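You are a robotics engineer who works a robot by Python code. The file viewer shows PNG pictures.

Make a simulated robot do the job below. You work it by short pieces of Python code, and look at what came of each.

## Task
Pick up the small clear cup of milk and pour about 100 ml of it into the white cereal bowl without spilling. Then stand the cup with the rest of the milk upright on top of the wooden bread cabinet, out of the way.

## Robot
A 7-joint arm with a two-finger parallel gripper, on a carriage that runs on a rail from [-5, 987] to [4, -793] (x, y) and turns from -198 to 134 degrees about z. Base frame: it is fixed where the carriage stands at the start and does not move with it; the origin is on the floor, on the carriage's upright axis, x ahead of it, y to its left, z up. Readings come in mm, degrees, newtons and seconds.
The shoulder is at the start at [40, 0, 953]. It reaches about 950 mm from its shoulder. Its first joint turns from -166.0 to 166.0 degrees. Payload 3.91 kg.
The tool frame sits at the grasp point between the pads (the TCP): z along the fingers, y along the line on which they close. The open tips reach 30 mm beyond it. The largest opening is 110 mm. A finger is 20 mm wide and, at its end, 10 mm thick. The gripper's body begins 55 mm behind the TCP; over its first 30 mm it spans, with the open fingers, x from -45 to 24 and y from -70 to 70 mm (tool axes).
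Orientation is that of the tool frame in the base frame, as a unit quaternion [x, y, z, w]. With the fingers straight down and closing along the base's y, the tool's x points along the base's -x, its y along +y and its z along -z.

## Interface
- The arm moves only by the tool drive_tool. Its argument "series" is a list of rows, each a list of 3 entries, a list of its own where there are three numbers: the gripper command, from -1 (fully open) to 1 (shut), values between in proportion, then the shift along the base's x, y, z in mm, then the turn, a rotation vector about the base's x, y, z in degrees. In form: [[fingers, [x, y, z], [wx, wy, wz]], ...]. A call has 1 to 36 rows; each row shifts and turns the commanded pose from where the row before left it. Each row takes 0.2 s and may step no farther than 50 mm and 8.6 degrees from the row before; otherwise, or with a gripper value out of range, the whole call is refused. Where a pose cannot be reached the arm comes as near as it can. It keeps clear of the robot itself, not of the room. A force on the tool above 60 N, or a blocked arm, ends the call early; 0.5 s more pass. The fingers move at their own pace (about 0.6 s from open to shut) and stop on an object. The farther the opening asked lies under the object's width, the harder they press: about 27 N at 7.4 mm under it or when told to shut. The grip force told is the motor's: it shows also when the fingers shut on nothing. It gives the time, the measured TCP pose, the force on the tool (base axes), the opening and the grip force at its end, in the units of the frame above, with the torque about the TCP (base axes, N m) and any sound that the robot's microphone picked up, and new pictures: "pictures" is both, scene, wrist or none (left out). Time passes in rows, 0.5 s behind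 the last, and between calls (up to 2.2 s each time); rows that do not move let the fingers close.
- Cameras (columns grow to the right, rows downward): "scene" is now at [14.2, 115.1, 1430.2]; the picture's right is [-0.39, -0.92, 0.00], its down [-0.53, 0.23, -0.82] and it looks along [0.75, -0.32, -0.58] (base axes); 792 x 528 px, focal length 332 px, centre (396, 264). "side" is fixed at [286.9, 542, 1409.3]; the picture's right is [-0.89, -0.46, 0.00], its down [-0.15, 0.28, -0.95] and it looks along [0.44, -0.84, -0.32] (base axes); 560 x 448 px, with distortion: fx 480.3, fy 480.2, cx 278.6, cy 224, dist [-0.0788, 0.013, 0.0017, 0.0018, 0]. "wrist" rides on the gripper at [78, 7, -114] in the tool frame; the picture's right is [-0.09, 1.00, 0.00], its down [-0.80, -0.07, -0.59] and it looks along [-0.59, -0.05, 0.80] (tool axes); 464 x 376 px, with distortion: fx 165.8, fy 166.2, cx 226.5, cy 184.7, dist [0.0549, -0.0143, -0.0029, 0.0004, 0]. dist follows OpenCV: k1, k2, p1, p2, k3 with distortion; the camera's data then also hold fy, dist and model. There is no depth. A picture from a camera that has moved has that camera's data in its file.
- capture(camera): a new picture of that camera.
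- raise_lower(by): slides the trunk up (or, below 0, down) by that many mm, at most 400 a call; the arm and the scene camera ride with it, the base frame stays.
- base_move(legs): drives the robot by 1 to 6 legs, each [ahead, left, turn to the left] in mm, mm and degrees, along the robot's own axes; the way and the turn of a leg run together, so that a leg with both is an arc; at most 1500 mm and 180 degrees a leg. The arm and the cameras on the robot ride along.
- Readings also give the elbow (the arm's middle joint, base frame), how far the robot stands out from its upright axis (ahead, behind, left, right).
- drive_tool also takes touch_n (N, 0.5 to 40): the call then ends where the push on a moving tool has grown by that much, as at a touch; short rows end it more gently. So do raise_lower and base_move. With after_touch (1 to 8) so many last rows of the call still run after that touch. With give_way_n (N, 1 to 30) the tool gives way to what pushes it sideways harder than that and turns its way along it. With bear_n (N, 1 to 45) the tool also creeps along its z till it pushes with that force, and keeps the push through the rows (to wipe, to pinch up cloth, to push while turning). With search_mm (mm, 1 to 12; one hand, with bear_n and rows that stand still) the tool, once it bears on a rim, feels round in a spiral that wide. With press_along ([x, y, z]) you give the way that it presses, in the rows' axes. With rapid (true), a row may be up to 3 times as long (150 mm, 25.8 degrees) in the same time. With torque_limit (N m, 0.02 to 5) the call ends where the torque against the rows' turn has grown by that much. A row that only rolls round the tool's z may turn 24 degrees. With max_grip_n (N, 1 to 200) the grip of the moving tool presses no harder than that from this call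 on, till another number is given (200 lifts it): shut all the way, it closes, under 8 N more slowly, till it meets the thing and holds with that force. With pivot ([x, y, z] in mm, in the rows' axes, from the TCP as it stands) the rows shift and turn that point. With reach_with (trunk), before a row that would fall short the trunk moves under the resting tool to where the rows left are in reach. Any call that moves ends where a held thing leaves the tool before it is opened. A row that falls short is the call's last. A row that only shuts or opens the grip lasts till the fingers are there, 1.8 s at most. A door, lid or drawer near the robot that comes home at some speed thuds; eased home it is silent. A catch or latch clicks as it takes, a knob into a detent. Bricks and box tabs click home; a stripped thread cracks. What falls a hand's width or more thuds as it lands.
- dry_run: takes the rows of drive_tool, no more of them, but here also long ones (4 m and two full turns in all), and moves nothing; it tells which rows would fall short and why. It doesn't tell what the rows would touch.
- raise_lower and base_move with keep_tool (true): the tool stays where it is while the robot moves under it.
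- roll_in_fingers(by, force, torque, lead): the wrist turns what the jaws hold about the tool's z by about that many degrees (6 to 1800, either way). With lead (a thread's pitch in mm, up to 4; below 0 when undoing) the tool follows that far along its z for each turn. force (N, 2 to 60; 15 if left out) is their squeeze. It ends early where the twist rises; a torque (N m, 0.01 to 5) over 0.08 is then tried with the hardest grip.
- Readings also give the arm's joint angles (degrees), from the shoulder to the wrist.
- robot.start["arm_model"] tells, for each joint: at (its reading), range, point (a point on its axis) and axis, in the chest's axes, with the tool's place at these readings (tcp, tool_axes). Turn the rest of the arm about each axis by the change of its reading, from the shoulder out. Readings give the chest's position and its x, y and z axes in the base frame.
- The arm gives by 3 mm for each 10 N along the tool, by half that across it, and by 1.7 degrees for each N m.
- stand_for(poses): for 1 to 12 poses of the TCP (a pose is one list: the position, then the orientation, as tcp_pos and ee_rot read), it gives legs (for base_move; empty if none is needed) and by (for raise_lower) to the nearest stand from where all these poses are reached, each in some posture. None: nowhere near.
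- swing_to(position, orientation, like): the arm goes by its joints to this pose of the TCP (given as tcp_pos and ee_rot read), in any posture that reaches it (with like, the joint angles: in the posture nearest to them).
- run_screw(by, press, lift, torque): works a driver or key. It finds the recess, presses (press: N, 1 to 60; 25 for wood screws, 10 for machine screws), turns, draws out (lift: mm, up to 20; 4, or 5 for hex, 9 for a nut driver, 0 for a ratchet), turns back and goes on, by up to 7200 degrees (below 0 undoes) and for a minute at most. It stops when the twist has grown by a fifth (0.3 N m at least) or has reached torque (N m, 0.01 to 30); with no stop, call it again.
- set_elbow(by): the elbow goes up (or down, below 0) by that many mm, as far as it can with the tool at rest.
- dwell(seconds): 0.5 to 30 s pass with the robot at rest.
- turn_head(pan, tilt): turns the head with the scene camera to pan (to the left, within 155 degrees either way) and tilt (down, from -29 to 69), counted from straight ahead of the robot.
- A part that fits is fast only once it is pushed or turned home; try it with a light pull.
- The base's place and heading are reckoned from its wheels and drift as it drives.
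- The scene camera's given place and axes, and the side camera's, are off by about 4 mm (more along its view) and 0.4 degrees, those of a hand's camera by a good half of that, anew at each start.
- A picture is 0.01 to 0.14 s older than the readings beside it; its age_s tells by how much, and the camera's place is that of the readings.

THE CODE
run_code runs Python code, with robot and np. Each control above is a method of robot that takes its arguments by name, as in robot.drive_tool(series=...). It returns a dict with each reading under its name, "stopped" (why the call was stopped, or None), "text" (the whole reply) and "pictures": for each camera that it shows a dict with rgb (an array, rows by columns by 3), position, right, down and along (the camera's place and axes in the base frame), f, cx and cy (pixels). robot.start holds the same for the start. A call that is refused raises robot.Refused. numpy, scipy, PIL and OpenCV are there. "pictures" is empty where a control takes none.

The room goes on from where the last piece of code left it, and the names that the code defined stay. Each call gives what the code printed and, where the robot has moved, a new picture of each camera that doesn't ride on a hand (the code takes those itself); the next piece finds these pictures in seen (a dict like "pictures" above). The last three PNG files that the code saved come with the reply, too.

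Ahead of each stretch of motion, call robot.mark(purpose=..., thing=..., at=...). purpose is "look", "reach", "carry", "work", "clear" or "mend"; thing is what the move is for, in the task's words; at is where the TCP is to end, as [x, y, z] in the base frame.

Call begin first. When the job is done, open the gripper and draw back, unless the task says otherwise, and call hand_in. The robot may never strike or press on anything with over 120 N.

Request:
begin()

```text
The code runs in /workdir/runs/start0.
t: 0.0
tcp_pos: [145.0, -307.4, 1309.5]
ee_rot: [0.0, 1.0, 0.0, 0.0]
ft_force: [-0.1, 0.5, 0.0]
wrist_torque: [-0.01, 0.01, -0.01]
finger_gap: 110.1
grasp_force: 0.0
joint angles: [45.5, -4.3, -22.7, 70.1, -1.8, 113.9, -68.9]
elbow: [32.7, -14.5, 1336.8]
trunk travel left (down, up): [-398.0, 192.0]
robot x, y, heading: [0.4, -2.4, -0.2]
stands out: [209.0, 209.0, 1198.0, 1004.0]
chest position: [1.1, -0.1, 952.7]
chest axes: [[1.0, 0.0, 0.0], [0.0, 1.0, 0.0], [0.0, 0.0, 1.0]]
head pan, tilt: [-23.1, 35.4]
at 0 s; pictures: scene, side
```

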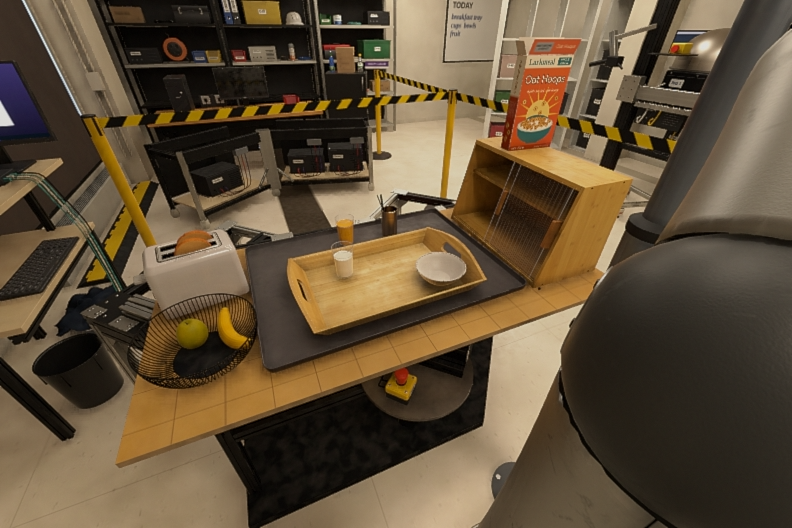

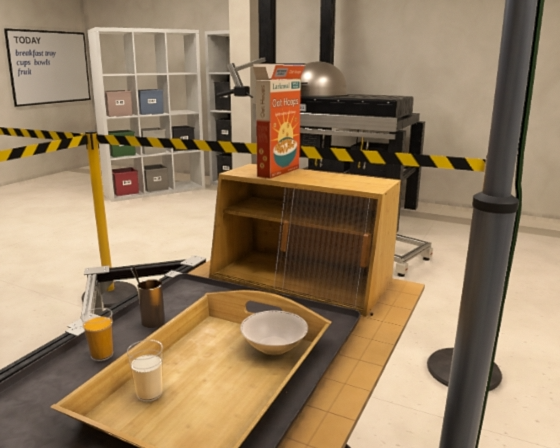

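```python
import numpy as np, cv2
from PIL import Image
s=robot.start
for k,v in s.items():
    if k not in('pictures','text'): print(k,v)
for k,p in s['pictures'].items():
    print(k,{a:b for a,b in p.items() if a!='rgb'})
def crop(p,box,z,name):
    im=Image.fromarray(p['rgb'] if isinstance(p,dict) else p).crop(box)
    im.resize((im.width*z,im.height*z),Image.BICUBIC).save(name)
P0=s['pictures']
crop(P0['scene'],(270,190,510,350),5,'a.png')
crop(P0['side'],(60,270,340,440),4,'b.png')
w=robot.capture(camera='wrist')
print({a:b for a,b in w['pictures']['wrist'].items() if a!='rgb'})
Image.fromarray(w['pictures']['wrist']['rgb']).save('c.png')
```

```text
stopped None
t 0.0
tcp_pos [145.0, -307.4, 1309.5]
ee_rot [0.0, 1.0, 0.0, 0.0]
ft_force [-0.1, 0.5, 0.0]
wrist_torque [-0.01, 0.01, -0.01]
finger_gap 110.1
grasp_force 0.0
joint angles [45.5, -4.3, -22.7, 70.1, -1.8, 113.9, -68.9]
elbow [32.7, -14.5, 1336.8]
trunk travel left (down, up) [-398.0, 192.0]
robot x, y, heading [0.4, -2.4, -0.2]
stands out [209.0, 209.0, 1198.0, 1004.0]
chest position [1.1, -0.1, 952.7]
chest axes [[1.0, 0.0, 0.0], [0.0, 1.0, 0.0], [0.0, 0.0, 1.0]]
head pan, tilt [-23.1, 35.4]
arm_model {'at': [45.53, -4.34, -22.74, 70.09, -1.83, 113.9, -68.94], 'range': [[-164.0, 164.0], [-84.0, 118.0], [-147.0, 147.0], [2.0, 147.0], [-164.0, 164.0], [-115.0, 115.0], [-172.0, 172.0]], 'point': [[40.0, 0.0, -160.0], [40.0, 0.0, 0.0], [34.0, 6.2, 113.7], [33.8, -14.5, 381.5], [65.0, -99.0, 462.8], [145.4, -307.9, 561.9], [145.4, -307.9, 491.9]], 'axis': [[0.0, 0.0, -1.0], [0.7136, 0.7006, 0.0], [-0.053, 0.054, 0.9971], [0.9282, 0.371, 0.0292], [0.3283, -0.8533, 0.4051], [0.9333, 0.3591, 0.0], [0.0, 0.0, -1.0]], 'slides': [False, False, False, False, False, False, False], 'tcp': [145.4, -307.9, 356.9], 'tool_axes':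 [[-1.0, 0.0002, 0.0], [0.0002, 1.0, 0.0], [0.0, 0.0, -1.0]]}
scene {'position': array([  14.2,  115.1, 1430.2]), 'right': array([-0.3931, -0.9195,  0.    ]), 'down': array([-0.5325,  0.2276, -0.8153]), 'along': array([ 0.7496, -0.3204, -0.5791]), 'f': 331.8, 'cx': 396.0, 'cy': 264.0, 'age_s': 0.019}
wrist {'position': array([  67.5, -302.6, 1423.2]), 'right': array([ 8.690e-02,  9.962e-01, -7.000e-04]), 'down': array([ 0.802 , -0.0695,  0.5934]), 'along': array([ 0.591 , -0.0521, -0.8049]), 'f': 165.8, 'cx': 226.5, 'cy': 184.7, 'fy': 166.2, 'dist': array([ 0.0549, -0.0143, -0.0029,  0.0004,  0.    ]), 'model': 'radial', 'age_s': 0.021}
side {'position': array([ 286.9,  542. , 1409.3]), 'right': array([-0.8878, -0.4602,  0.    ]), 'down': array([-0.1453,  0.2802, -0.9489]), 'along': array([ 0.4367, -0.8424, -0.3156]), 'f': 480.3, 'cx': 278.6, 'cy': 224.0, 'fy': 480.2, 'dist': array([-0.0788,  0.013 ,  0.0017,  0.0018,  0.    ]), 'model': 'radial', 'age_s': 0.043}
{'position': array([  67.5, -302.6, 1423.2]), 'right': array([ 8.690e-02,  9.962e-01, -7.000e-04]), 'down': array([ 0.802 , -0.0695,  0.5934]), 'along': array([ 0.591 , -0.0521, -0.8049]), 'f': 165.8, 'cx': 226.5, 'cy': 184.7, 'fy': 166.2, 'dist': array([ 0.0549, -0.0143, -0.0029,  0.0004,  0.    ]), 'model': 'radial', 'age_s': 0.021}
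at 0 s; pictures: a.png, b.png, c.png
```

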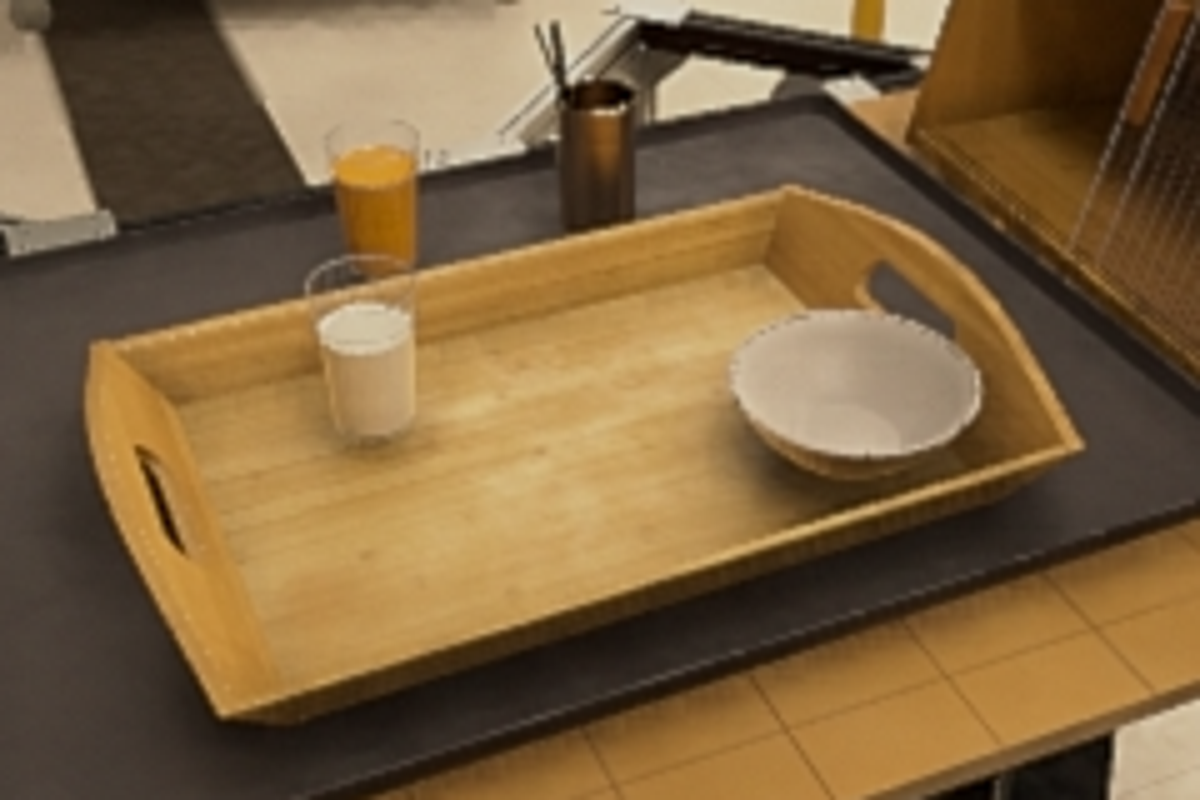

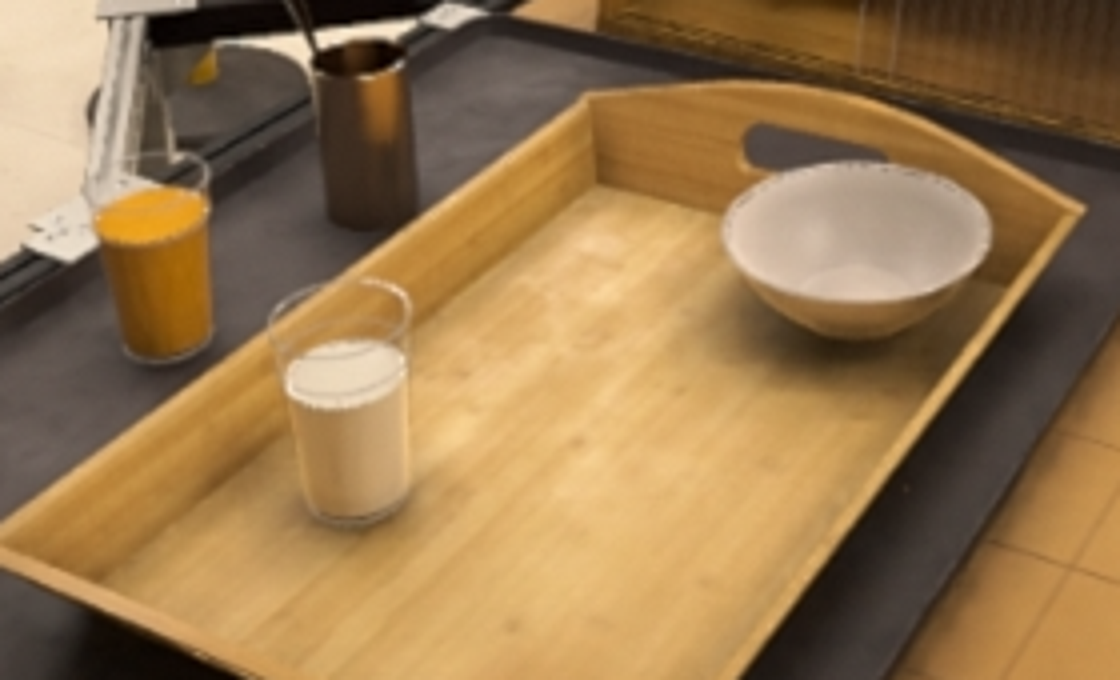

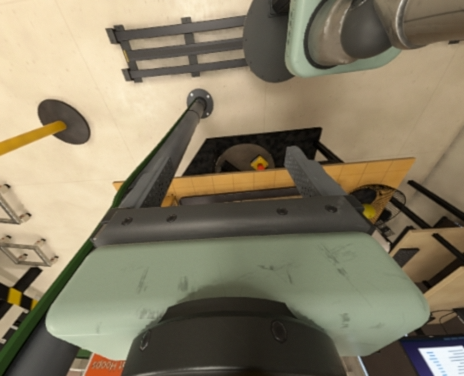

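```python
from scipy.spatial.transform import Rotation as R
from scipy.optimize import least_squares, brentq
def Kd(p):
    K=np.array([[p['f'],0,p['cx']],[0,p.get('fy',p['f']),p['cy']],[0,0,1.]])
    return K,np.array(p.get('dist',np.zeros(5)),float)
def ray(p,uv):
    K,d=Kd(p)
    n=cv2.undistortPointsIter(np.array([[uv]],float),K,d,None,None,(3,100,1e-9))[0,0]
    v=n[0]*p['right']+n[1]*p['down']+p['along']
    return np.array(p['position'],float),v/np.linalg.norm(v)
def proj(p,X):
    X=np.atleast_2d(X).astype(float)-p['position']
    c=np.stack([X@p['right'],X@p['down'],X@p['along']],1)
    K,d=Kd(p)
    return cv2.projectPoints(c,np.zeros(3),np.zeros(3),K,d)[0][:,0]
def tri(*obs):
    A=np.zeros((3,3));b=np.zeros(3);rs=[]
    for p,uv in obs:
        o,v=ray(p,uv);M=np.eye(3)-np.outer(v,v);A+=M;b+=M@o;rs.append((o,M))
    X=np.linalg.solve(A,b)
    return X.round(1),[round(float(np.linalg.norm(M@(X-o))),1) for o,M in rs]
def onz(p,uv,z):
    o,v=ray(p,uv);return (o+v*(z-o[2])/v[2]).round(1)
S=P0['scene'];D=P0['side'];W0=P0['wrist']
a=lambda x,y:(270+(x+.5)/5-.5,190+(y+.5)/5-.5)
b=lambda x,y:(60+(x+.5)/4-.5,270+(y+.5)/4-.5)
for n,pa,pb in [('cuprim',(360,279),(340,311)),('milk',(365,328),(346,374)),('cupbot',(373,420),(355,497)),('bowl',(856,384),(857,232)),('tray far R',(790,187),(585,95)),('tray near R',(1083,446),(1085,208)),('tray far L',(95,343),(-22,548)),('juice rim',(373,140),(150,183)),('metal',(597,95),(361,59))]:
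    print(n,tri((S,a(*pa)),(D,b(*pb))))
crop(S,(430,20,700,320),4,'a.png')
crop(D,(190,50,440,330),4,'b.png')
crop(W0,(0,0,464,376),3,'c.png')
```

```text
cuprim (array([919. , -80.7, 860.3]), [1.8, 1.8])
milk (array([919.7, -80.6, 822. ]), [1.9, 1.9])
cupbot (array([922.7, -79.7, 744. ]), [1.7, 1.7])
bowl (array([ 770.7, -368.4,  795.6]), [3.5, 3.5])
tray far R (array([1041. , -461.5,  784.5]), [3.5, 3.5])
tray near R (array([ 661.7, -470.4,  789.9]), [2.7, 2.7])
tray far L (array([1009. ,   85.1,  795.8]), [0.2, 0.2])
juice rim (array([1133. , -148.8,  844.5]), [1.7, 1.7])
metal (array([1128.2, -330.9,  849.9]), [2.2, 2.2])
at 0 s; pictures: a.png, b.png, c.png
```

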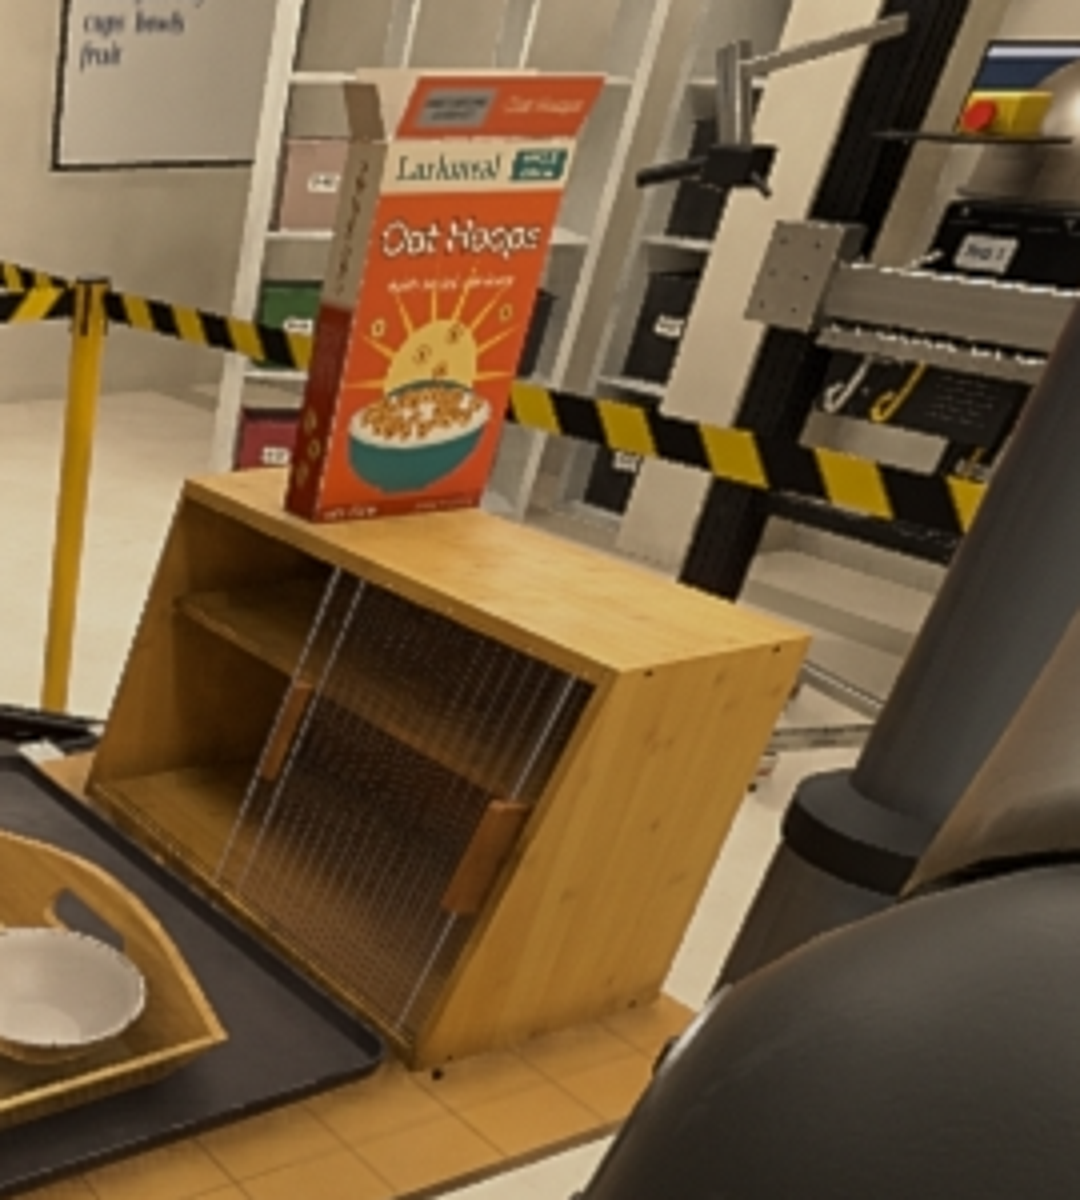

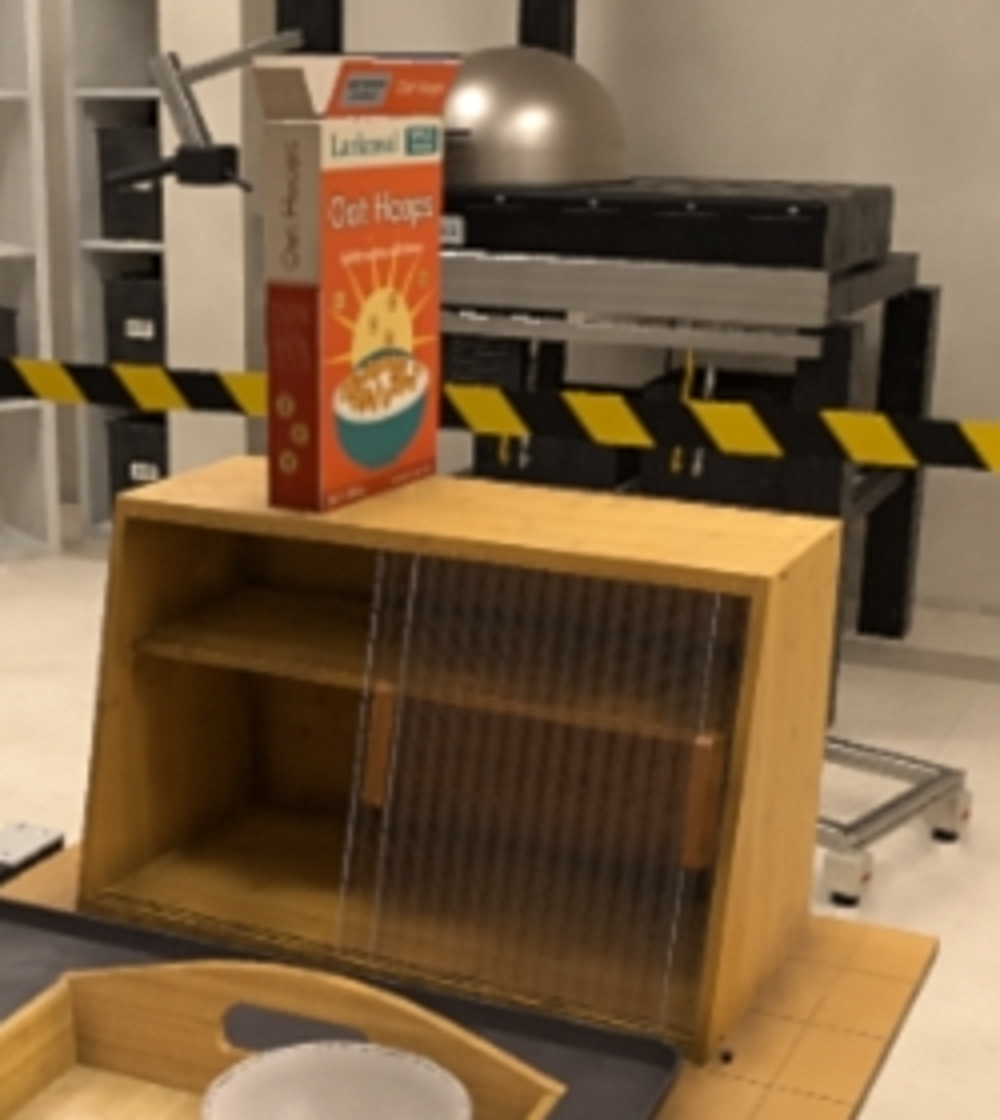

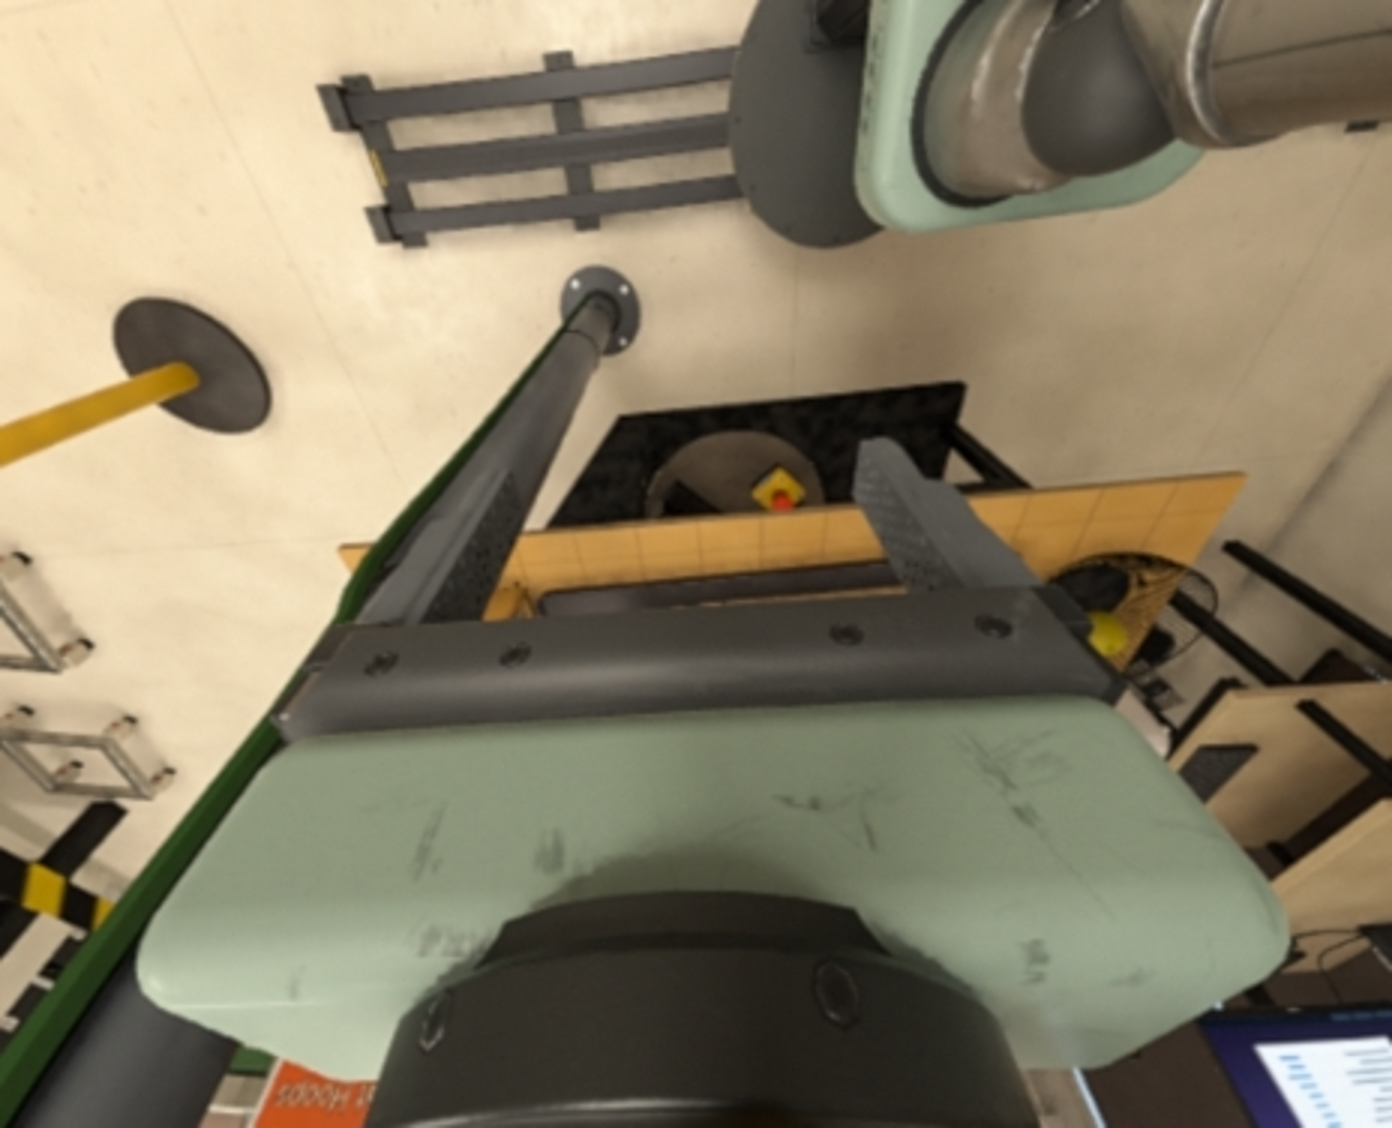

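```python
a2=lambda x,y:(430+(x+.5)/4-.5,20+(y+.5)/4-.5)
b2=lambda x,y:(190+(x+.5)/4-.5,50+(y+.5)/4-.5)
c2=lambda x,y:((x+.5)/3-.5,(y+.5)/3-.5)
for n,pa,pb in [('cab top near front',(619,670),(769,579)),('top near back',(812,635),(841,520)),('top far front',(186,479),(118,494)),('bot near front',(415,1070),(706,1065)),('box corner',(312,521),(320,513)),('box corner2',(481,507),(436,476)),('box corner3',(286,511),(269,506)),('screw',(437,1074),(726,1056)),('box top',(606,76),(460,63))]:
    print(n,tri((S,a2(*pa)),(D,b2(*pb))))
print('pole base',onz(W0,c2(600,310),5))
print('collar',tri((S,a2(865,812)),(D,(496,200))))
print('pole base scene',onz(S,(492,485),5))
for uv in [(505,5),(538,5),(484,190),(514,190),(471,215),(514,215),(440,440),(481,440)]:
    o,v=ray(D,uv); print(uv,(o+v*(-440-o[1])/v[1]).round())
print('table corner', tri((W0,c2(338,546)),(D,b2(938,938))), tri((W0,c2(1246,474)),(S,(116,462))))
crop(D,(420,0,560,448),3,'a.png')
crop(S,(460,0,792,528),2,'b.png')
```

```text
cab top near front (array([ 620.5, -719.4, 1069. ]), [2.6, 2.6])
top near back (array([ 617.6, -912.1, 1069. ]), [4.9, 4.9])
top far front (array([1162.2, -727.8, 1069.4]), [5.4, 5.4])
bot near front (array([ 618.9, -637.8,  734.1]), [2.4, 2.4])
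box corner (array([ 983.1, -741.5, 1071.8]), [3.0, 3.0])
box corner2 (array([ 974.2, -935. , 1065.6]), [3.5, 3.5])
box corner3 (array([1035.8, -754.3, 1067.5]), [4.9, 4.9])
screw (array([ 607.6, -650. ,  736.4]), [4.0, 4.0])
box top (array([ 953.3, -924.8, 1407.3]), [3.7, 3.7])
pole base [ 314. -533.    5.]
collar (array([ 322.5, -502. , 1147.7]), [0.5, 0.5])
pole base scene [ 371.3 -437.2    5. ]
(505, 5) [ 347. -440. 1518.]
(538, 5) [ 293. -440. 1517.]
(484, 190) [ 345. -440. 1181.]
(514, 190) [ 291. -440. 1187.]
(471, 215) [ 363. -440. 1127.]
(514, 215) [ 284. -440. 1138.]
(440, 440) [ 361. -440.  563.]
(481, 440) [ 272. -440.  598.]
table corner (array([ 510.7, -915.3,  736.7]), [4.8, 4.8]) (array([504.5, 497.2, 737.6]), [4.9, 4.9])
at 0 s; pictures: a.png, b.png
```

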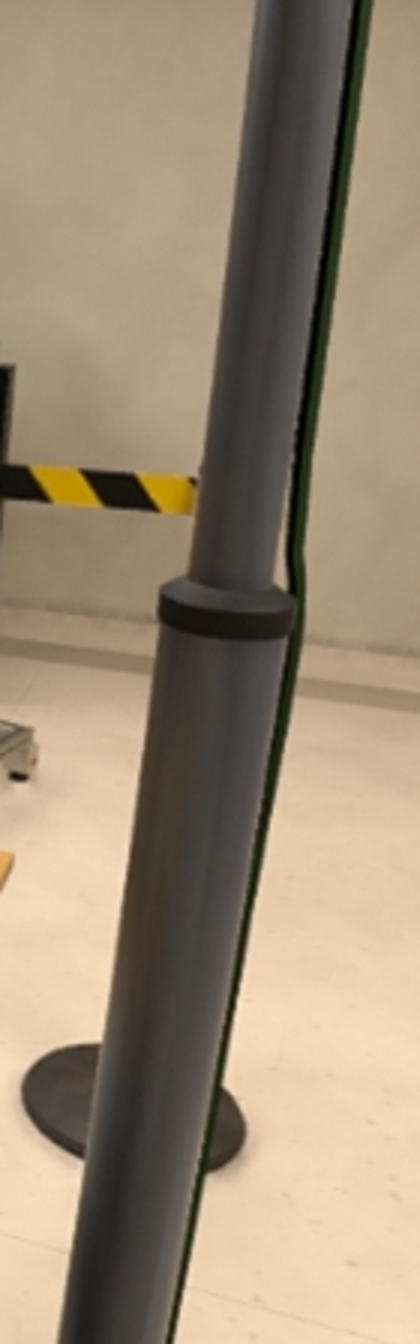

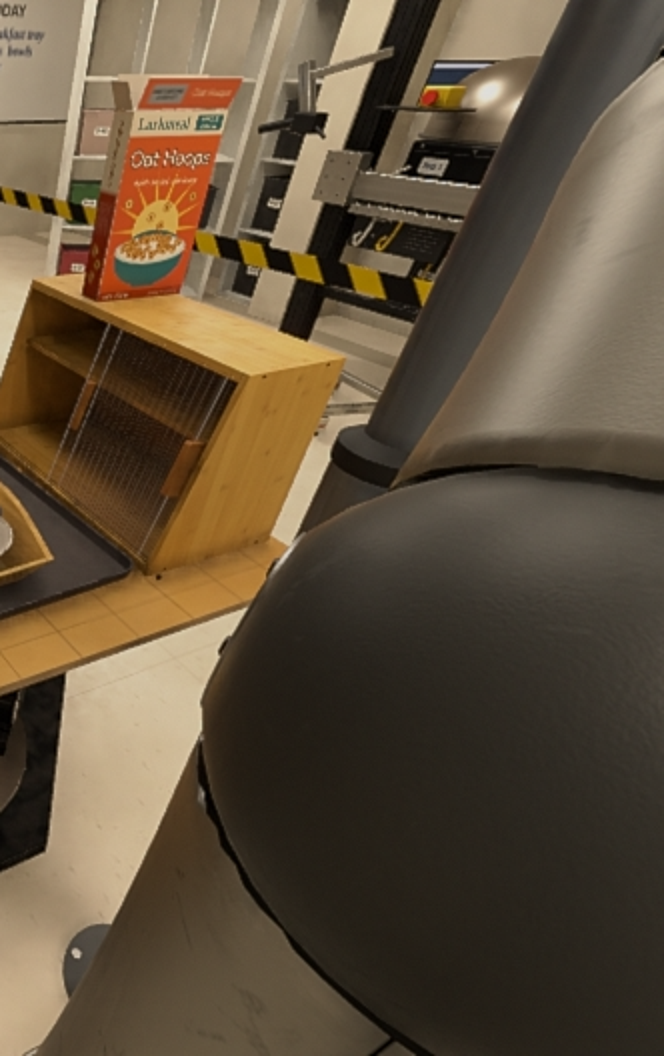

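```python
np.set_printoptions(suppress=True,precision=2,linewidth=160)
AM=s['arm_model'];q0=np.array(AM['at']);PT=np.array(AM['point']);AX=np.array(AM['axis']);AX/=np.linalg.norm(AX,axis=1)[:,None];RG=np.array(AM['range'])
def fk(q,chest=np.array([0,0,952.7])):
    Rm=np.eye(3);t=np.zeros(3);pts=[]
    for i in range(7):
        pts.append(Rm@PT[i]+t+chest)
        Ri=R.from_rotvec(AX[i]*np.radians(q[i]-q0[i])).as_matrix()
        t=t+Rm@(PT[i]-Ri@PT[i]);Rm=Rm@Ri
    return Rm@np.array(AM['tcp'])+t+chest,R.from_matrix(Rm@np.array(AM['tool_axes']).T),np.array(pts)
def ori(h,p):
    h,p=np.radians([h,p])
    z=np.array([np.cos(h)*np.cos(p),np.sin(h)*np.cos(p),-np.sin(p)])
    x=np.array([np.cos(h)*np.sin(p),np.sin(h)*np.sin(p),np.cos(p)])
    return R.from_matrix(np.stack([x,np.cross(z,x),z],1))
def ik(P,Q,qi,chest=np.array([0,0,952.7]),w3=0.02):
    def f(q):
        p,r,_=fk(q,chest)
        return np.r_[p-P,(r*Q.inv()).as_rotvec(degrees=True)*4,w3*q[2],0.005*(q-qi)]
    r=least_squares(f,np.clip(qi,RG[:,0]+.1,RG[:,1]-.1),bounds=(RG[:,0],RG[:,1]))
    return r.x,np.linalg.norm(r.fun[:6])
for qi in ([0,70,0,40,90,30,-90],[0,70,0,40,-90,30,-90]):
    print(ik(np.array([913,-76,800]),ori(-28,17),np.array(qi,float)))
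    print(ik(np.array([718,-293,837]),ori(-55,85),np.array(qi,float)))
print('stanchion',onz(W0,c2(190,375),10),onz(D,(464,368),10), 'far', onz(D,(108,292),10))
print(robot.stand_for(poses=[[720,-815,1130]+list(ori(-28,17).as_quat())]))
Q0=R.from_quat(s['ee_rot'])
print(robot.dry_run(series=[[-1,[300,150,-100],[0,0,80]],[-1,[300,140,-280],list((ori(-28,17)*(R.from_rotvec([0,0,80],degrees=True)*Q0).inv()).as_rotvec(degrees=True))]]))
```

```text
(array([  -3.98,   74.2 ,   -6.64,   48.32, -108.95,   28.07,  -52.35]), np.float64(0.005774028949521824))
(array([  21.37,   66.15,   -4.32,   34.76,    1.36,   74.91, -148.27]), np.float64(0.0010228338530565632))
(array([  -1.37,   74.05,   -0.15,   48.32, -112.99,   30.54,  -54.28]), np.float64(0.001361917609340906))
(array([  24.12,   66.17,    5.06,   34.76,   -7.58,   75.05, -145.53]), np.float64(0.0013050946223317535))
stanchion [  394.2 -1663.9    10. ] [  390.  -1628.3    10. ] far [ 2566.6 -1431.6    10. ]
{'stopped': None, 'text': 'legs: [[2.4, -444.6, 0.0]]\nby: 100.0', 'legs': [[2.4, -444.6, 0.0]], 'by': 100.0, 'pictures': {}}
{'stopped': None, 'text': 'every row is in reach', 'every row is in reach': '', 'pictures': {}}
at 0 s; pictures: scene, side
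```

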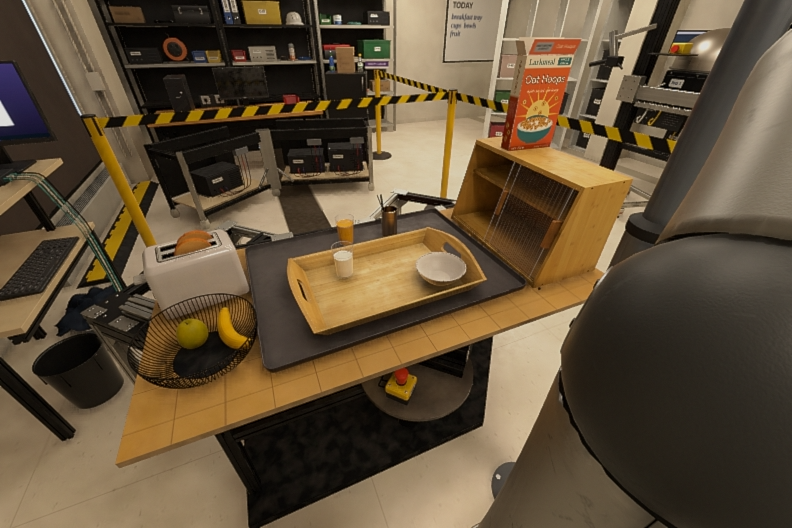

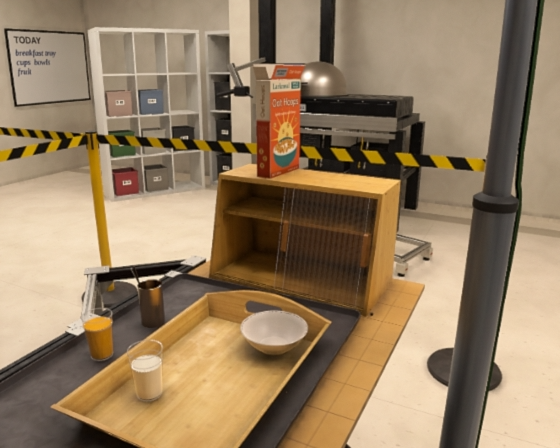

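```python
cmdP=np.array(s['tcp_pos'],float);cmdQ=R.from_quat(s['ee_rot'])
def rows_from(poses,g):
    rows=[];p,q=cmdP,cmdQ
    for i,(P,Q) in enumerate(poses):
        rows.append([float(g[i] if hasattr(g,'__len__') else g),[float(x) for x in (P-p)],[float(x) for x in (Q*q.inv()).as_rotvec(degrees=True)]]);p,q=P,Q
    return rows
def show(r):
    print({k:v for k,v in r.items() if k not in('text','pictures','chest axes')})
def go(poses,g,**kw):
    global cmdP,cmdQ,last
    r=robot.drive_tool(series=rows_from(poses,g),**kw);last=r
    if r['stopped']: cmdP=np.array(r['tcp_pos'],float);cmdQ=R.from_quat(r['ee_rot'])
    else: cmdP,cmdQ=np.array(poses[-1][0],float),poses[-1][1]
    show(r);return r
def chk(poses,g=-1):
    rows=rows_from(poses,g)
    print(len(rows),'max step',max(np.linalg.norm(r[1]) for r in rows),max(np.linalg.norm(r[2]) for r in rows),robot.dry_run(series=rows)['text'])
def ease(n): 
    t=np.arange(1,n+1)/n;return t*t*(3-2*t)
H=-28;PI=17
hd=lambda h:np.array([np.cos(np.radians(h)),np.sin(np.radians(h)),0])
pre=np.array([920,-80,845.])-125*hd(H)
q1,e=ik(pre,ori(H,PI),np.array([0,60,0,60,-110,30,-55.]));print(pre,q1,e)
path=[]
for u in ease(26):
    p,r,pts=fk(q0+(q1-q0)*u);path.append((p,r));print(p.round(),r.apply([0,0,1]),pts[3].round(),pts[5].round())
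chk(path)
```

```text
[809.63 -21.32 845.  ] [  -6.59   54.05    0.27   83.51 -125.11   41.89  -35.41] 0.0006278498698843322
[ 147. -310. 1308.] [-0.01 -0.   -1.  ] [  35.  -16. 1334.] [ 149. -309. 1513.]
[ 152. -316. 1303.] [-0.04 -0.02 -1.  ] [  39.  -19. 1334.] [ 159. -313. 1508.]
[ 160. -326. 1296.] [-0.08 -0.04 -1.  ] [  45.  -24. 1334.] [ 176. -318. 1500.]
[ 171. -338. 1287.] [-0.14 -0.07 -0.99] [  54.  -31. 1333.] [ 199. -323. 1490.]
[ 185. -352. 1276.] [-0.21 -0.11 -0.97] [  65.  -39. 1332.] [ 227. -329. 1475.]
[ 202. -368. 1264.] [-0.28 -0.17 -0.94] [  78.  -47. 1330.] [ 260. -333. 1458.]
[ 224. -384. 1252.] [-0.35 -0.24 -0.9 ] [  94.  -55. 1327.] [ 296. -334. 1437.]
[ 250. -399. 1239.] [-0.42 -0.33 -0.85] [ 112.  -62. 1323.] [ 335. -332. 1413.]
[ 281. -414. 1226.] [-0.46 -0.43 -0.78] [ 131.  -68. 1317.] [ 376. -326. 1385.]
[ 318. -425. 1213.] [-0.49 -0.54 -0.69] [ 153.  -72. 1310.] [ 417. -315. 1355.]
[ 360. -432. 1200.] [-0.48 -0.65 -0.59] [ 175.  -74. 1302.] [ 458. -299. 1321.]
[ 408. -433. 1185.] [-0.43 -0.76 -0.49] [ 197.  -74. 1293.] [ 496. -278. 1286.]
[ 461. -427. 1168.] [-0.35 -0.85 -0.4 ] [ 220.  -71. 1282.] [ 532. -252. 1249.]
[ 516. -412. 1148.] [-0.23 -0.92 -0.31] [ 242.  -66. 1270.] [ 563. -223. 1211.]
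[ 571. -389. 1124.] [-0.09 -0.97 -0.23] [ 263.  -59. 1257.] [ 589. -191. 1172.]
[ 624. -358. 1097.] [ 0.06 -0.98 -0.18] [ 282.  -50. 1243.] [ 611. -157. 1134.]
[ 672. -320. 1067.] [ 0.22 -0.96 -0.15] [ 300.  -40. 1229.] [ 627. -122. 1097.]
[ 714. -276. 1034.] [ 0.37 -0.92 -0.13] [ 316.  -28. 1215.] [ 638.  -88. 1061.]
[ 747. -230.  999.] [ 0.5  -0.85 -0.14] [ 329.  -16. 1202.] [ 644.  -55. 1028.]
[ 772. -183.  965.] [ 0.61 -0.78 -0.16] [ 340.   -4. 1189.] [647. -24. 998.]
[ 790. -139.  933.] [ 0.7  -0.69 -0.19] [ 349.    7. 1177.] [647.   3. 971.]
[ 801. -100.  904.] [ 0.76 -0.62 -0.22] [ 356.   17. 1166.] [645.  26. 948.]
[806. -67. 880.] [ 0.8  -0.55 -0.25] [ 361.   26. 1157.] [642.  45. 930.]
[809. -42. 861.] [ 0.83 -0.49 -0.27] [ 365.   32. 1151.] [639.  59. 916.]
[810. -27. 849.] [ 0.84 -0.46 -0.29] [ 367.   37. 1147.] [637.  68. 908.]
[810. -21. 845.] [ 0.84 -0.45 -0.29] [ 368.   38. 1145.] [637.  71. 905.]
26 max step 68.73027258602562 10.791007914031113 every row is in reach
at 0 s; pictures: scene, side
```

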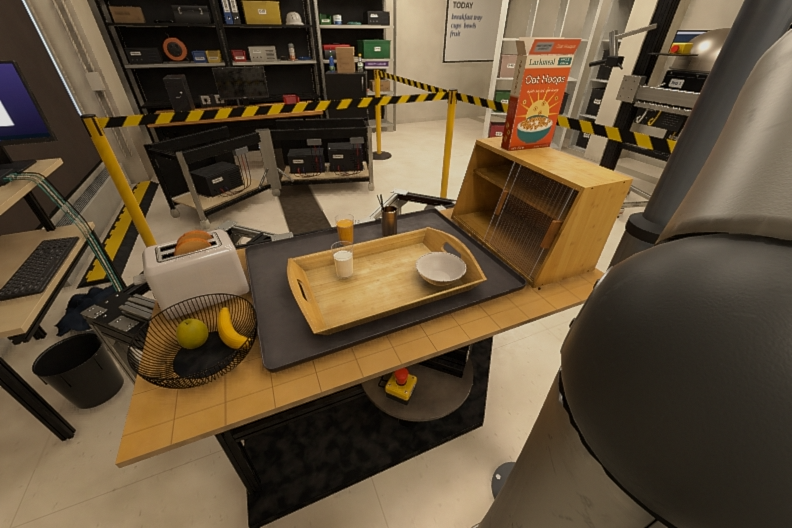

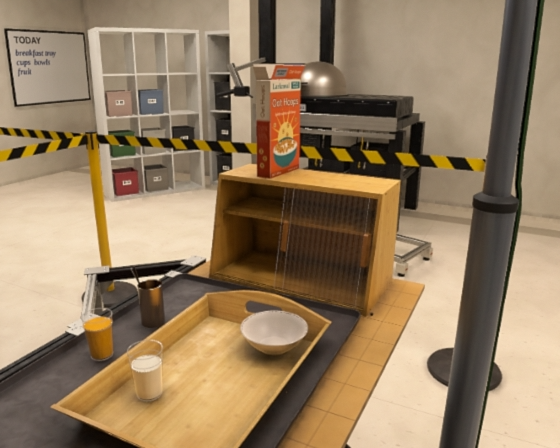

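```python
def trap(n,a=0.2):
    t=(np.arange(n)+.5)/n;v=np.minimum(1,np.minimum(t,1-t)/a);v=np.sin(v*np.pi/2);return np.cumsum(v)/v.sum()
def bez(pts,u):
    pts=[np.array(p,float) for p in pts]
    while len(pts)>1: pts=[a*(1-u)+b*u for a,b in zip(pts[:-1],pts[1:])]
    return pts[0]
def slerp(A,B,u): return R.from_rotvec((B*A.inv()).as_rotvec()*u)*A
POLE=np.array([320,-515.])
def sim(path,q,chest=np.array([0,0,952.7]),every=1):
    q=np.array(q,float)
    for i,(P,Q) in enumerate(path):
        q,e=ik(P,Q,q,chest);p,r,pts=fk(q,chest)
        ch=[pts[1],pts[3],pts[5],p+r.apply([0,0,30])]
        d=min(np.linalg.norm((A+(B-A)*t)[:2]-POLE) for A,B in zip(ch[:-1],ch[1:]) for t in np.linspace(0,1,20))
        if i%every==0 or i==len(path)-1: print(i,P.round(),q.round(),round(e,1),'elb',pts[3].round(),'wr',pts[5].round(),'pole',round(d))
    return q
path=[(bez([cmdP,(380,-190,1180),(690,-10,900),pre],u),slerp(cmdQ,ori(H,PI),u)) for u in trap(26)]
sim(path,q0);chk(path)
```

```text
0 [ 150. -305. 1307.] [ 67.  -5.  -3.  71.  -1. 113. -71.] 0.0 elb [  41.   -7. 1334.] wr [ 150. -303. 1512.] pole 270
1 [ 164. -298. 1299.] [ 66.  -6.  -0.  75.  -2. 110. -70.] 0.0 elb [  38.    4. 1334.] wr [ 166. -289. 1504.] pole 267
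2 [ 186. -287. 1286.] [ 61.  -9.   0.  79.  -4. 105. -69.] 0.0 elb [  30.   18. 1334.] wr [ 190. -267. 1490.] pole 263
3 [ 215. -272. 1268.] [ 54. -11.   1.  85.  -6. 100. -67.] 0.0 elb [  19.   29. 1333.] wr [ 219. -239. 1471.] pole 261
4 [ 248. -255. 1247.] [ 46. -13.   1.  90. -10.  94. -64.] 0.0 elb [   8.   34. 1332.] wr [ 252. -208. 1447.] pole 263
5 [ 282. -237. 1224.] [ 37. -13.   1.  95. -14.  88. -60.] 0.0 elb [  -0.   31. 1331.] wr [ 284. -175. 1420.] pole 271
6 [ 316. -219. 1201.] [ 29. -13.   1.  99. -19.  83. -56.] 0.0 elb [  -1.   23. 1332.] wr [ 315. -143. 1391.] pole 284
7 [ 351. -202. 1176.] [ 21. -11.   1. 103. -24.  78. -53.] 0.0 elb [   7.   13. 1333.] wr [ 345. -112. 1361.] pole 302
8 [ 385. -184. 1151.] [ 14.  -8.   1. 105. -29.  74. -49.] 0.0 elb [  22.    5. 1334.] wr [ 373.  -82. 1329.] pole 323
9 [ 420. -166. 1126.] [  9.  -5.   0. 107. -34.  70. -46.] 0.0 elb [  44.   -0. 1335.] wr [ 400.  -53. 1296.] pole 348
10 [ 454. -149. 1100.] [  4.  -1.   0. 108. -40.  66. -43.] 0.0 elb [  72.   -2. 1333.] wr [ 426.  -26. 1262.] pole 374
11 [ 487. -132. 1075.] [  0.   4.   0. 109. -46.  63. -40.] 0.0 elb [ 103.   -0. 1329.] wr [ 450.   -1. 1228.] pole 403
12 [ 521. -116. 1049.] [ -3.   9.   0. 108. -52.  60. -38.] 0.0 elb [ 135.    5. 1323.] wr [ 473.   21. 1194.] pole 432
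13 [ 553. -101. 1024.] [ -5.  14.   0. 107. -58.  58. -35.] 0.0 elb [ 167.   12. 1312.] wr [ 494.   42. 1160.] pole 462
14 [ 585.  -86. 1000.] [ -7.  19.   0. 106. -64.  56. -34.] 0.0 elb [ 199.   20. 1299.] wr [ 514.   59. 1126.] pole 491
15 [615. -73. 977.] [ -9.  24.  -0. 104. -71.  55. -33.] 0.0 elb [ 228.   28. 1284.] wr [ 532.   74. 1093.] pole 521
16 [645. -61. 955.] [-10.  29.  -0. 101. -77.  53. -32.] 0.0 elb [ 255.   36. 1266.] wr [ 549.   85. 1062.] pole 550
17 [673. -50. 934.] [-10.  34.  -0.  99. -83.  52. -32.] 0.0 elb [ 279.   43. 1248.] wr [ 565.   94. 1032.] pole 556
18 [700. -41. 914.] [-10.  38.  -0.  96. -90.  51. -32.] 0.0 elb [ 300.   48. 1228.] wr [ 580.   99. 1005.] pole 557
19 [725. -33. 896.] [-10.  42.  -0.  93. -96.  49. -32.] 0.0 elb [ 318.   51. 1209.] wr [593. 100. 979.] pole 557
20 [749. -27. 880.] [ -10.   46.   -0.   91. -103.   48.  -33.] 0.0 elb [ 334.   52. 1191.] wr [606.  98. 956.] pole 556
21 [770. -23. 867.] [  -9.   49.   -0.   88. -110.   46.  -34.] 0.0 elb [ 347.   50. 1174.] wr [616.  93. 937.] pole 553
22 [787. -21. 857.] [  -8.   51.   -0.   86. -116.   45.  -35.] 0.0 elb [ 356.   47. 1161.] wr [625.  86. 922.] pole 551
23 [800. -21. 850.] [  -8.   53.   -0.   85. -121.   43.  -35.] 0.0 elb [ 363.   43. 1152.] wr [632.  78. 912.] pole 548
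24 [807. -21. 846.] [  -7.   54.   -0.   84. -124.   42.  -35.] 0.0 elb [ 366.   40. 1147.] wr [635.  73. 907.] pole 545
25 [810. -21. 845.] [  -7.   54.   -0.   84. -125.   42.  -35.] 0.0 elb [ 367.   39. 1145.] wr [637.  71. 905.] pole 545
26 max step 46.26178944967631 7.08355966892805 every row is in reach
at 0 s; pictures: scene, side
```

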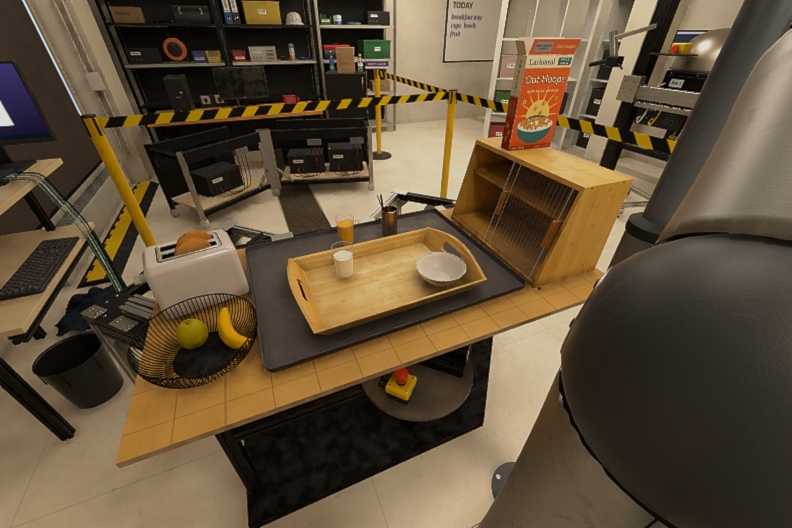

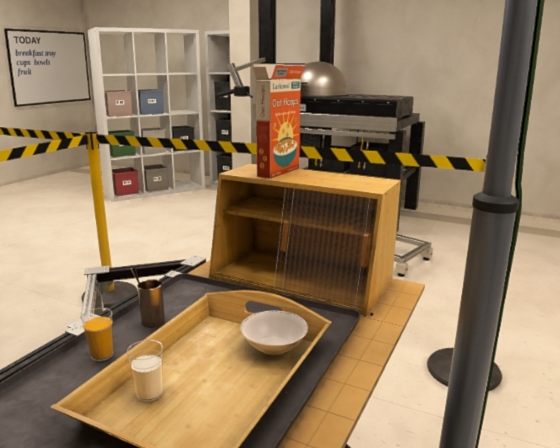

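```python
robot.mark(purpose='reach',thing='small clear cup of milk',at=[float(x) for x in pre])
r1=go(path,-1,pictures='both')
print(r1['pictures'].keys())
W1=r1['pictures']['wrist'];print({a:b for a,b in W1.items() if a!='rgb'})
crop(W1,(0,0,464,376),3,'a.png')
```

```text
{'stopped': None, 't': 5.6, 'tcp_pos': [811.0, -21.9, 845.5], 'ee_rot': [0.78, -0.195, 0.576, 0.145], 'ft_force': [-0.1, 0.3, -0.7], 'wrist_torque': [-0.01, 0.01, 0.02], 'finger_gap': 110.1, 'grasp_force': 0.1, 'joint angles': [-0.2, 54.6, 10.1, 83.2, -127.0, 46.1, -40.7], 'elbow': [368.2, 8.4, 1145.3], "joints allow a turn about the tool's z of": [260.0, -220.0], 'trunk travel left (down, up)': [-398.0, 192.0], 'robot x, y, heading': [0.4, -2.4, -0.2], 'stands out': [869.0, 209.0, 1198.0, 1004.0], 'chest position': [1.1, -0.1, 952.8], 'head pan, tilt': [-23.1, 35.4]}
dict_keys(['scene', 'wrist'])
{'position': array([731.6,  12. , 952.6]), 'right': array([-0.49, -0.87, -0.08]), 'down': array([-0.68,  0.44, -0.59]), 'along': array([ 0.55, -0.24, -0.8 ]), 'f': 165.8, 'cx': 226.5, 'cy': 184.7, 'fy': 166.2, 'dist': array([ 0.05, -0.01, -0.  ,  0.  ,  0.  ]), 'model': 'radial', 'age_s': 0.033}
at 6 s; pictures: scene, side, a.png
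```

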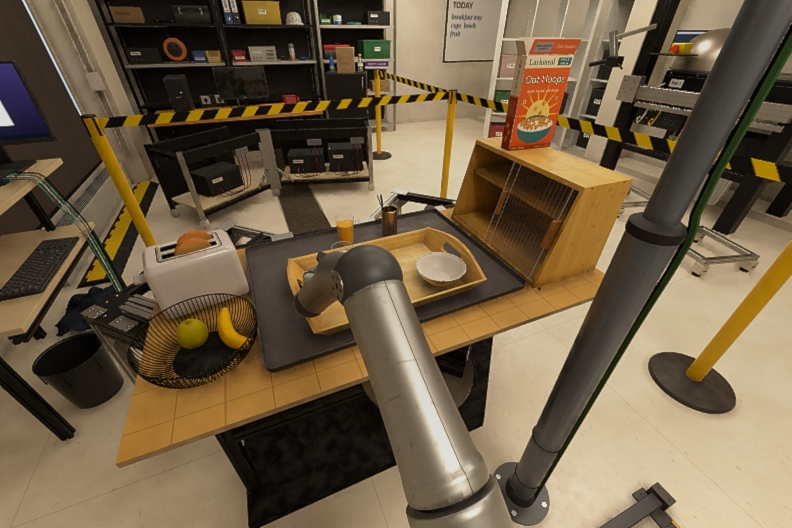

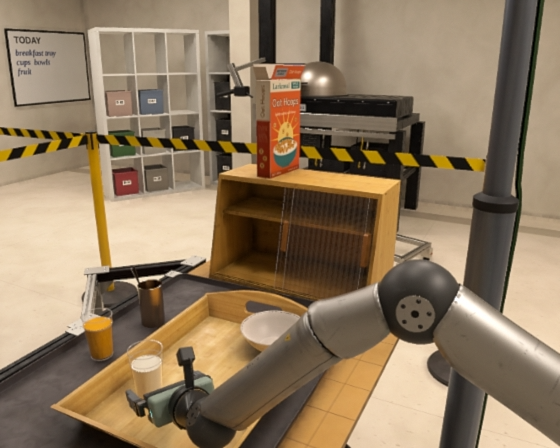

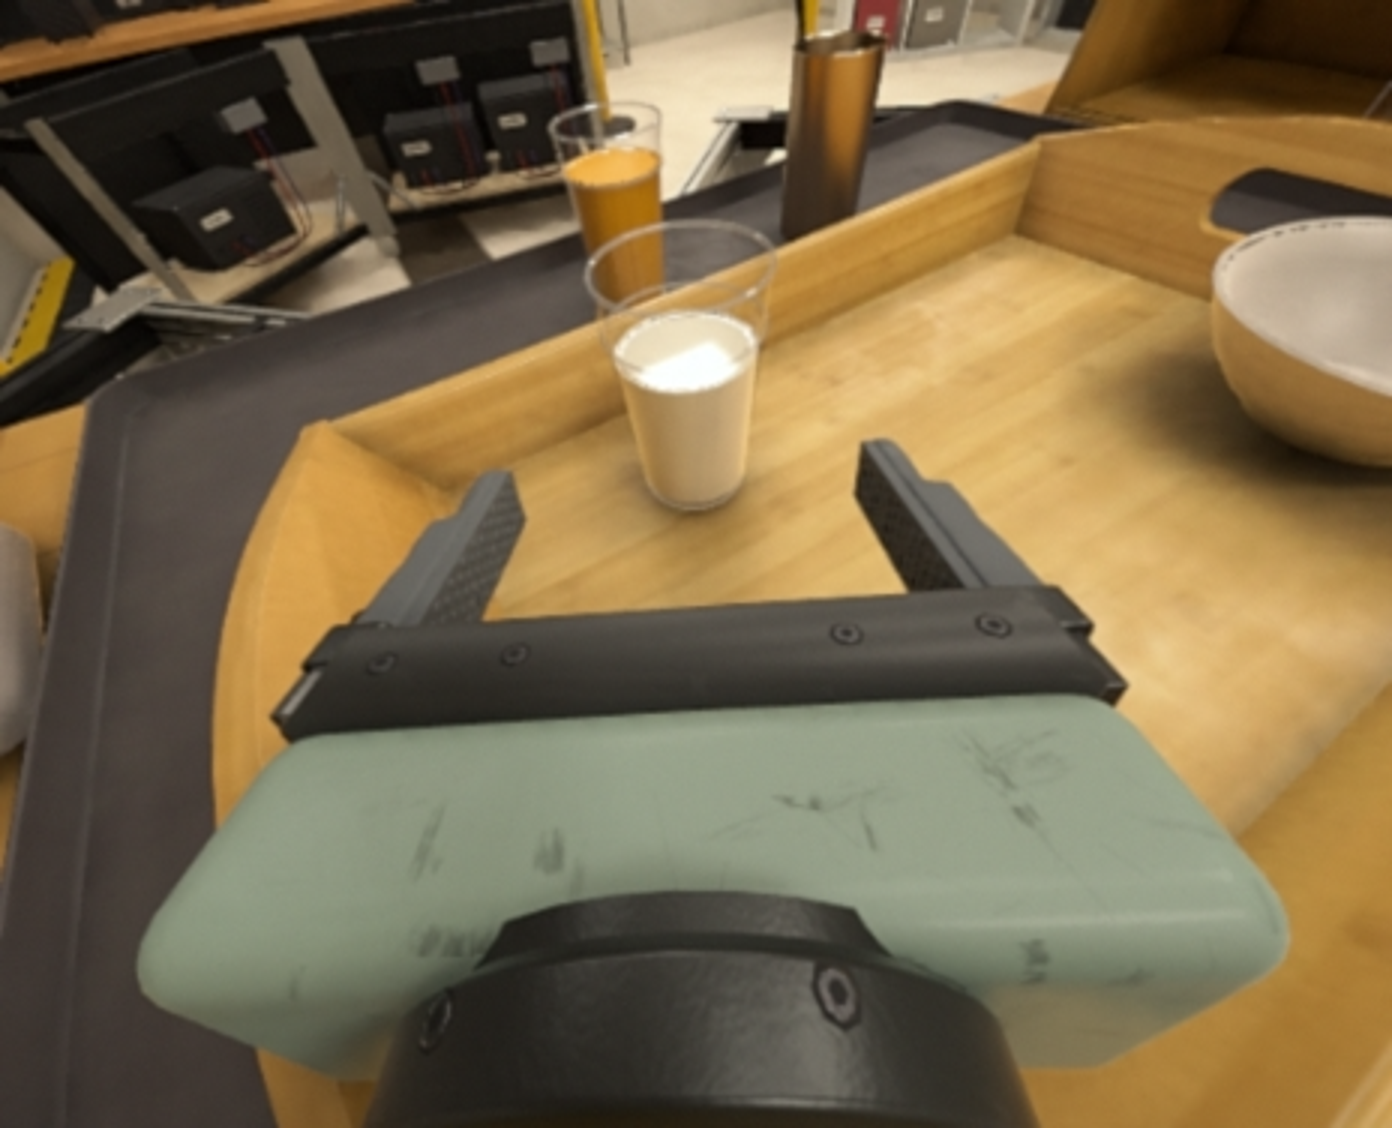

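```python
t0=robot.dwell(seconds=3);show(t0)
S1=seen['scene'];D1=seen['side']
crop(W1,(180,60,280,180),10,'a.png')
crop(D,(115,330,180,410),14,'b.png')
crop(S,(320,232,370,288),18,'c.png')
```

```text
{'stopped': None, 't': 8.6, 'tcp_pos': [810.9, -21.9, 845.5], 'ee_rot': [0.781, -0.197, 0.575, 0.146], 'ft_force': [1.1, -0.5, 0.0], 'mean force': [0.05, -0.11, -0.14], 'wrist_torque': [0.06, -0.03, 0.0], 'finger_gap': 110.1, 'grasp_force': 0.2, 'joint angles': [-0.2, 54.6, 10.1, 83.2, -127.0, 46.1, -40.6], 'elbow': [368.2, 8.4, 1145.3], 'trunk travel left (down, up)': [-398.0, 192.0], 'robot x, y, heading': [0.4, -2.4, -0.2], 'stands out': [869.0, 209.0, 1198.0, 1004.0], 'chest position': [1.1, -0.1, 952.8], 'head pan, tilt': [-23.1, 35.4]}
at 9 s; pictures: scene, side, a.png, b.png, c.png
```

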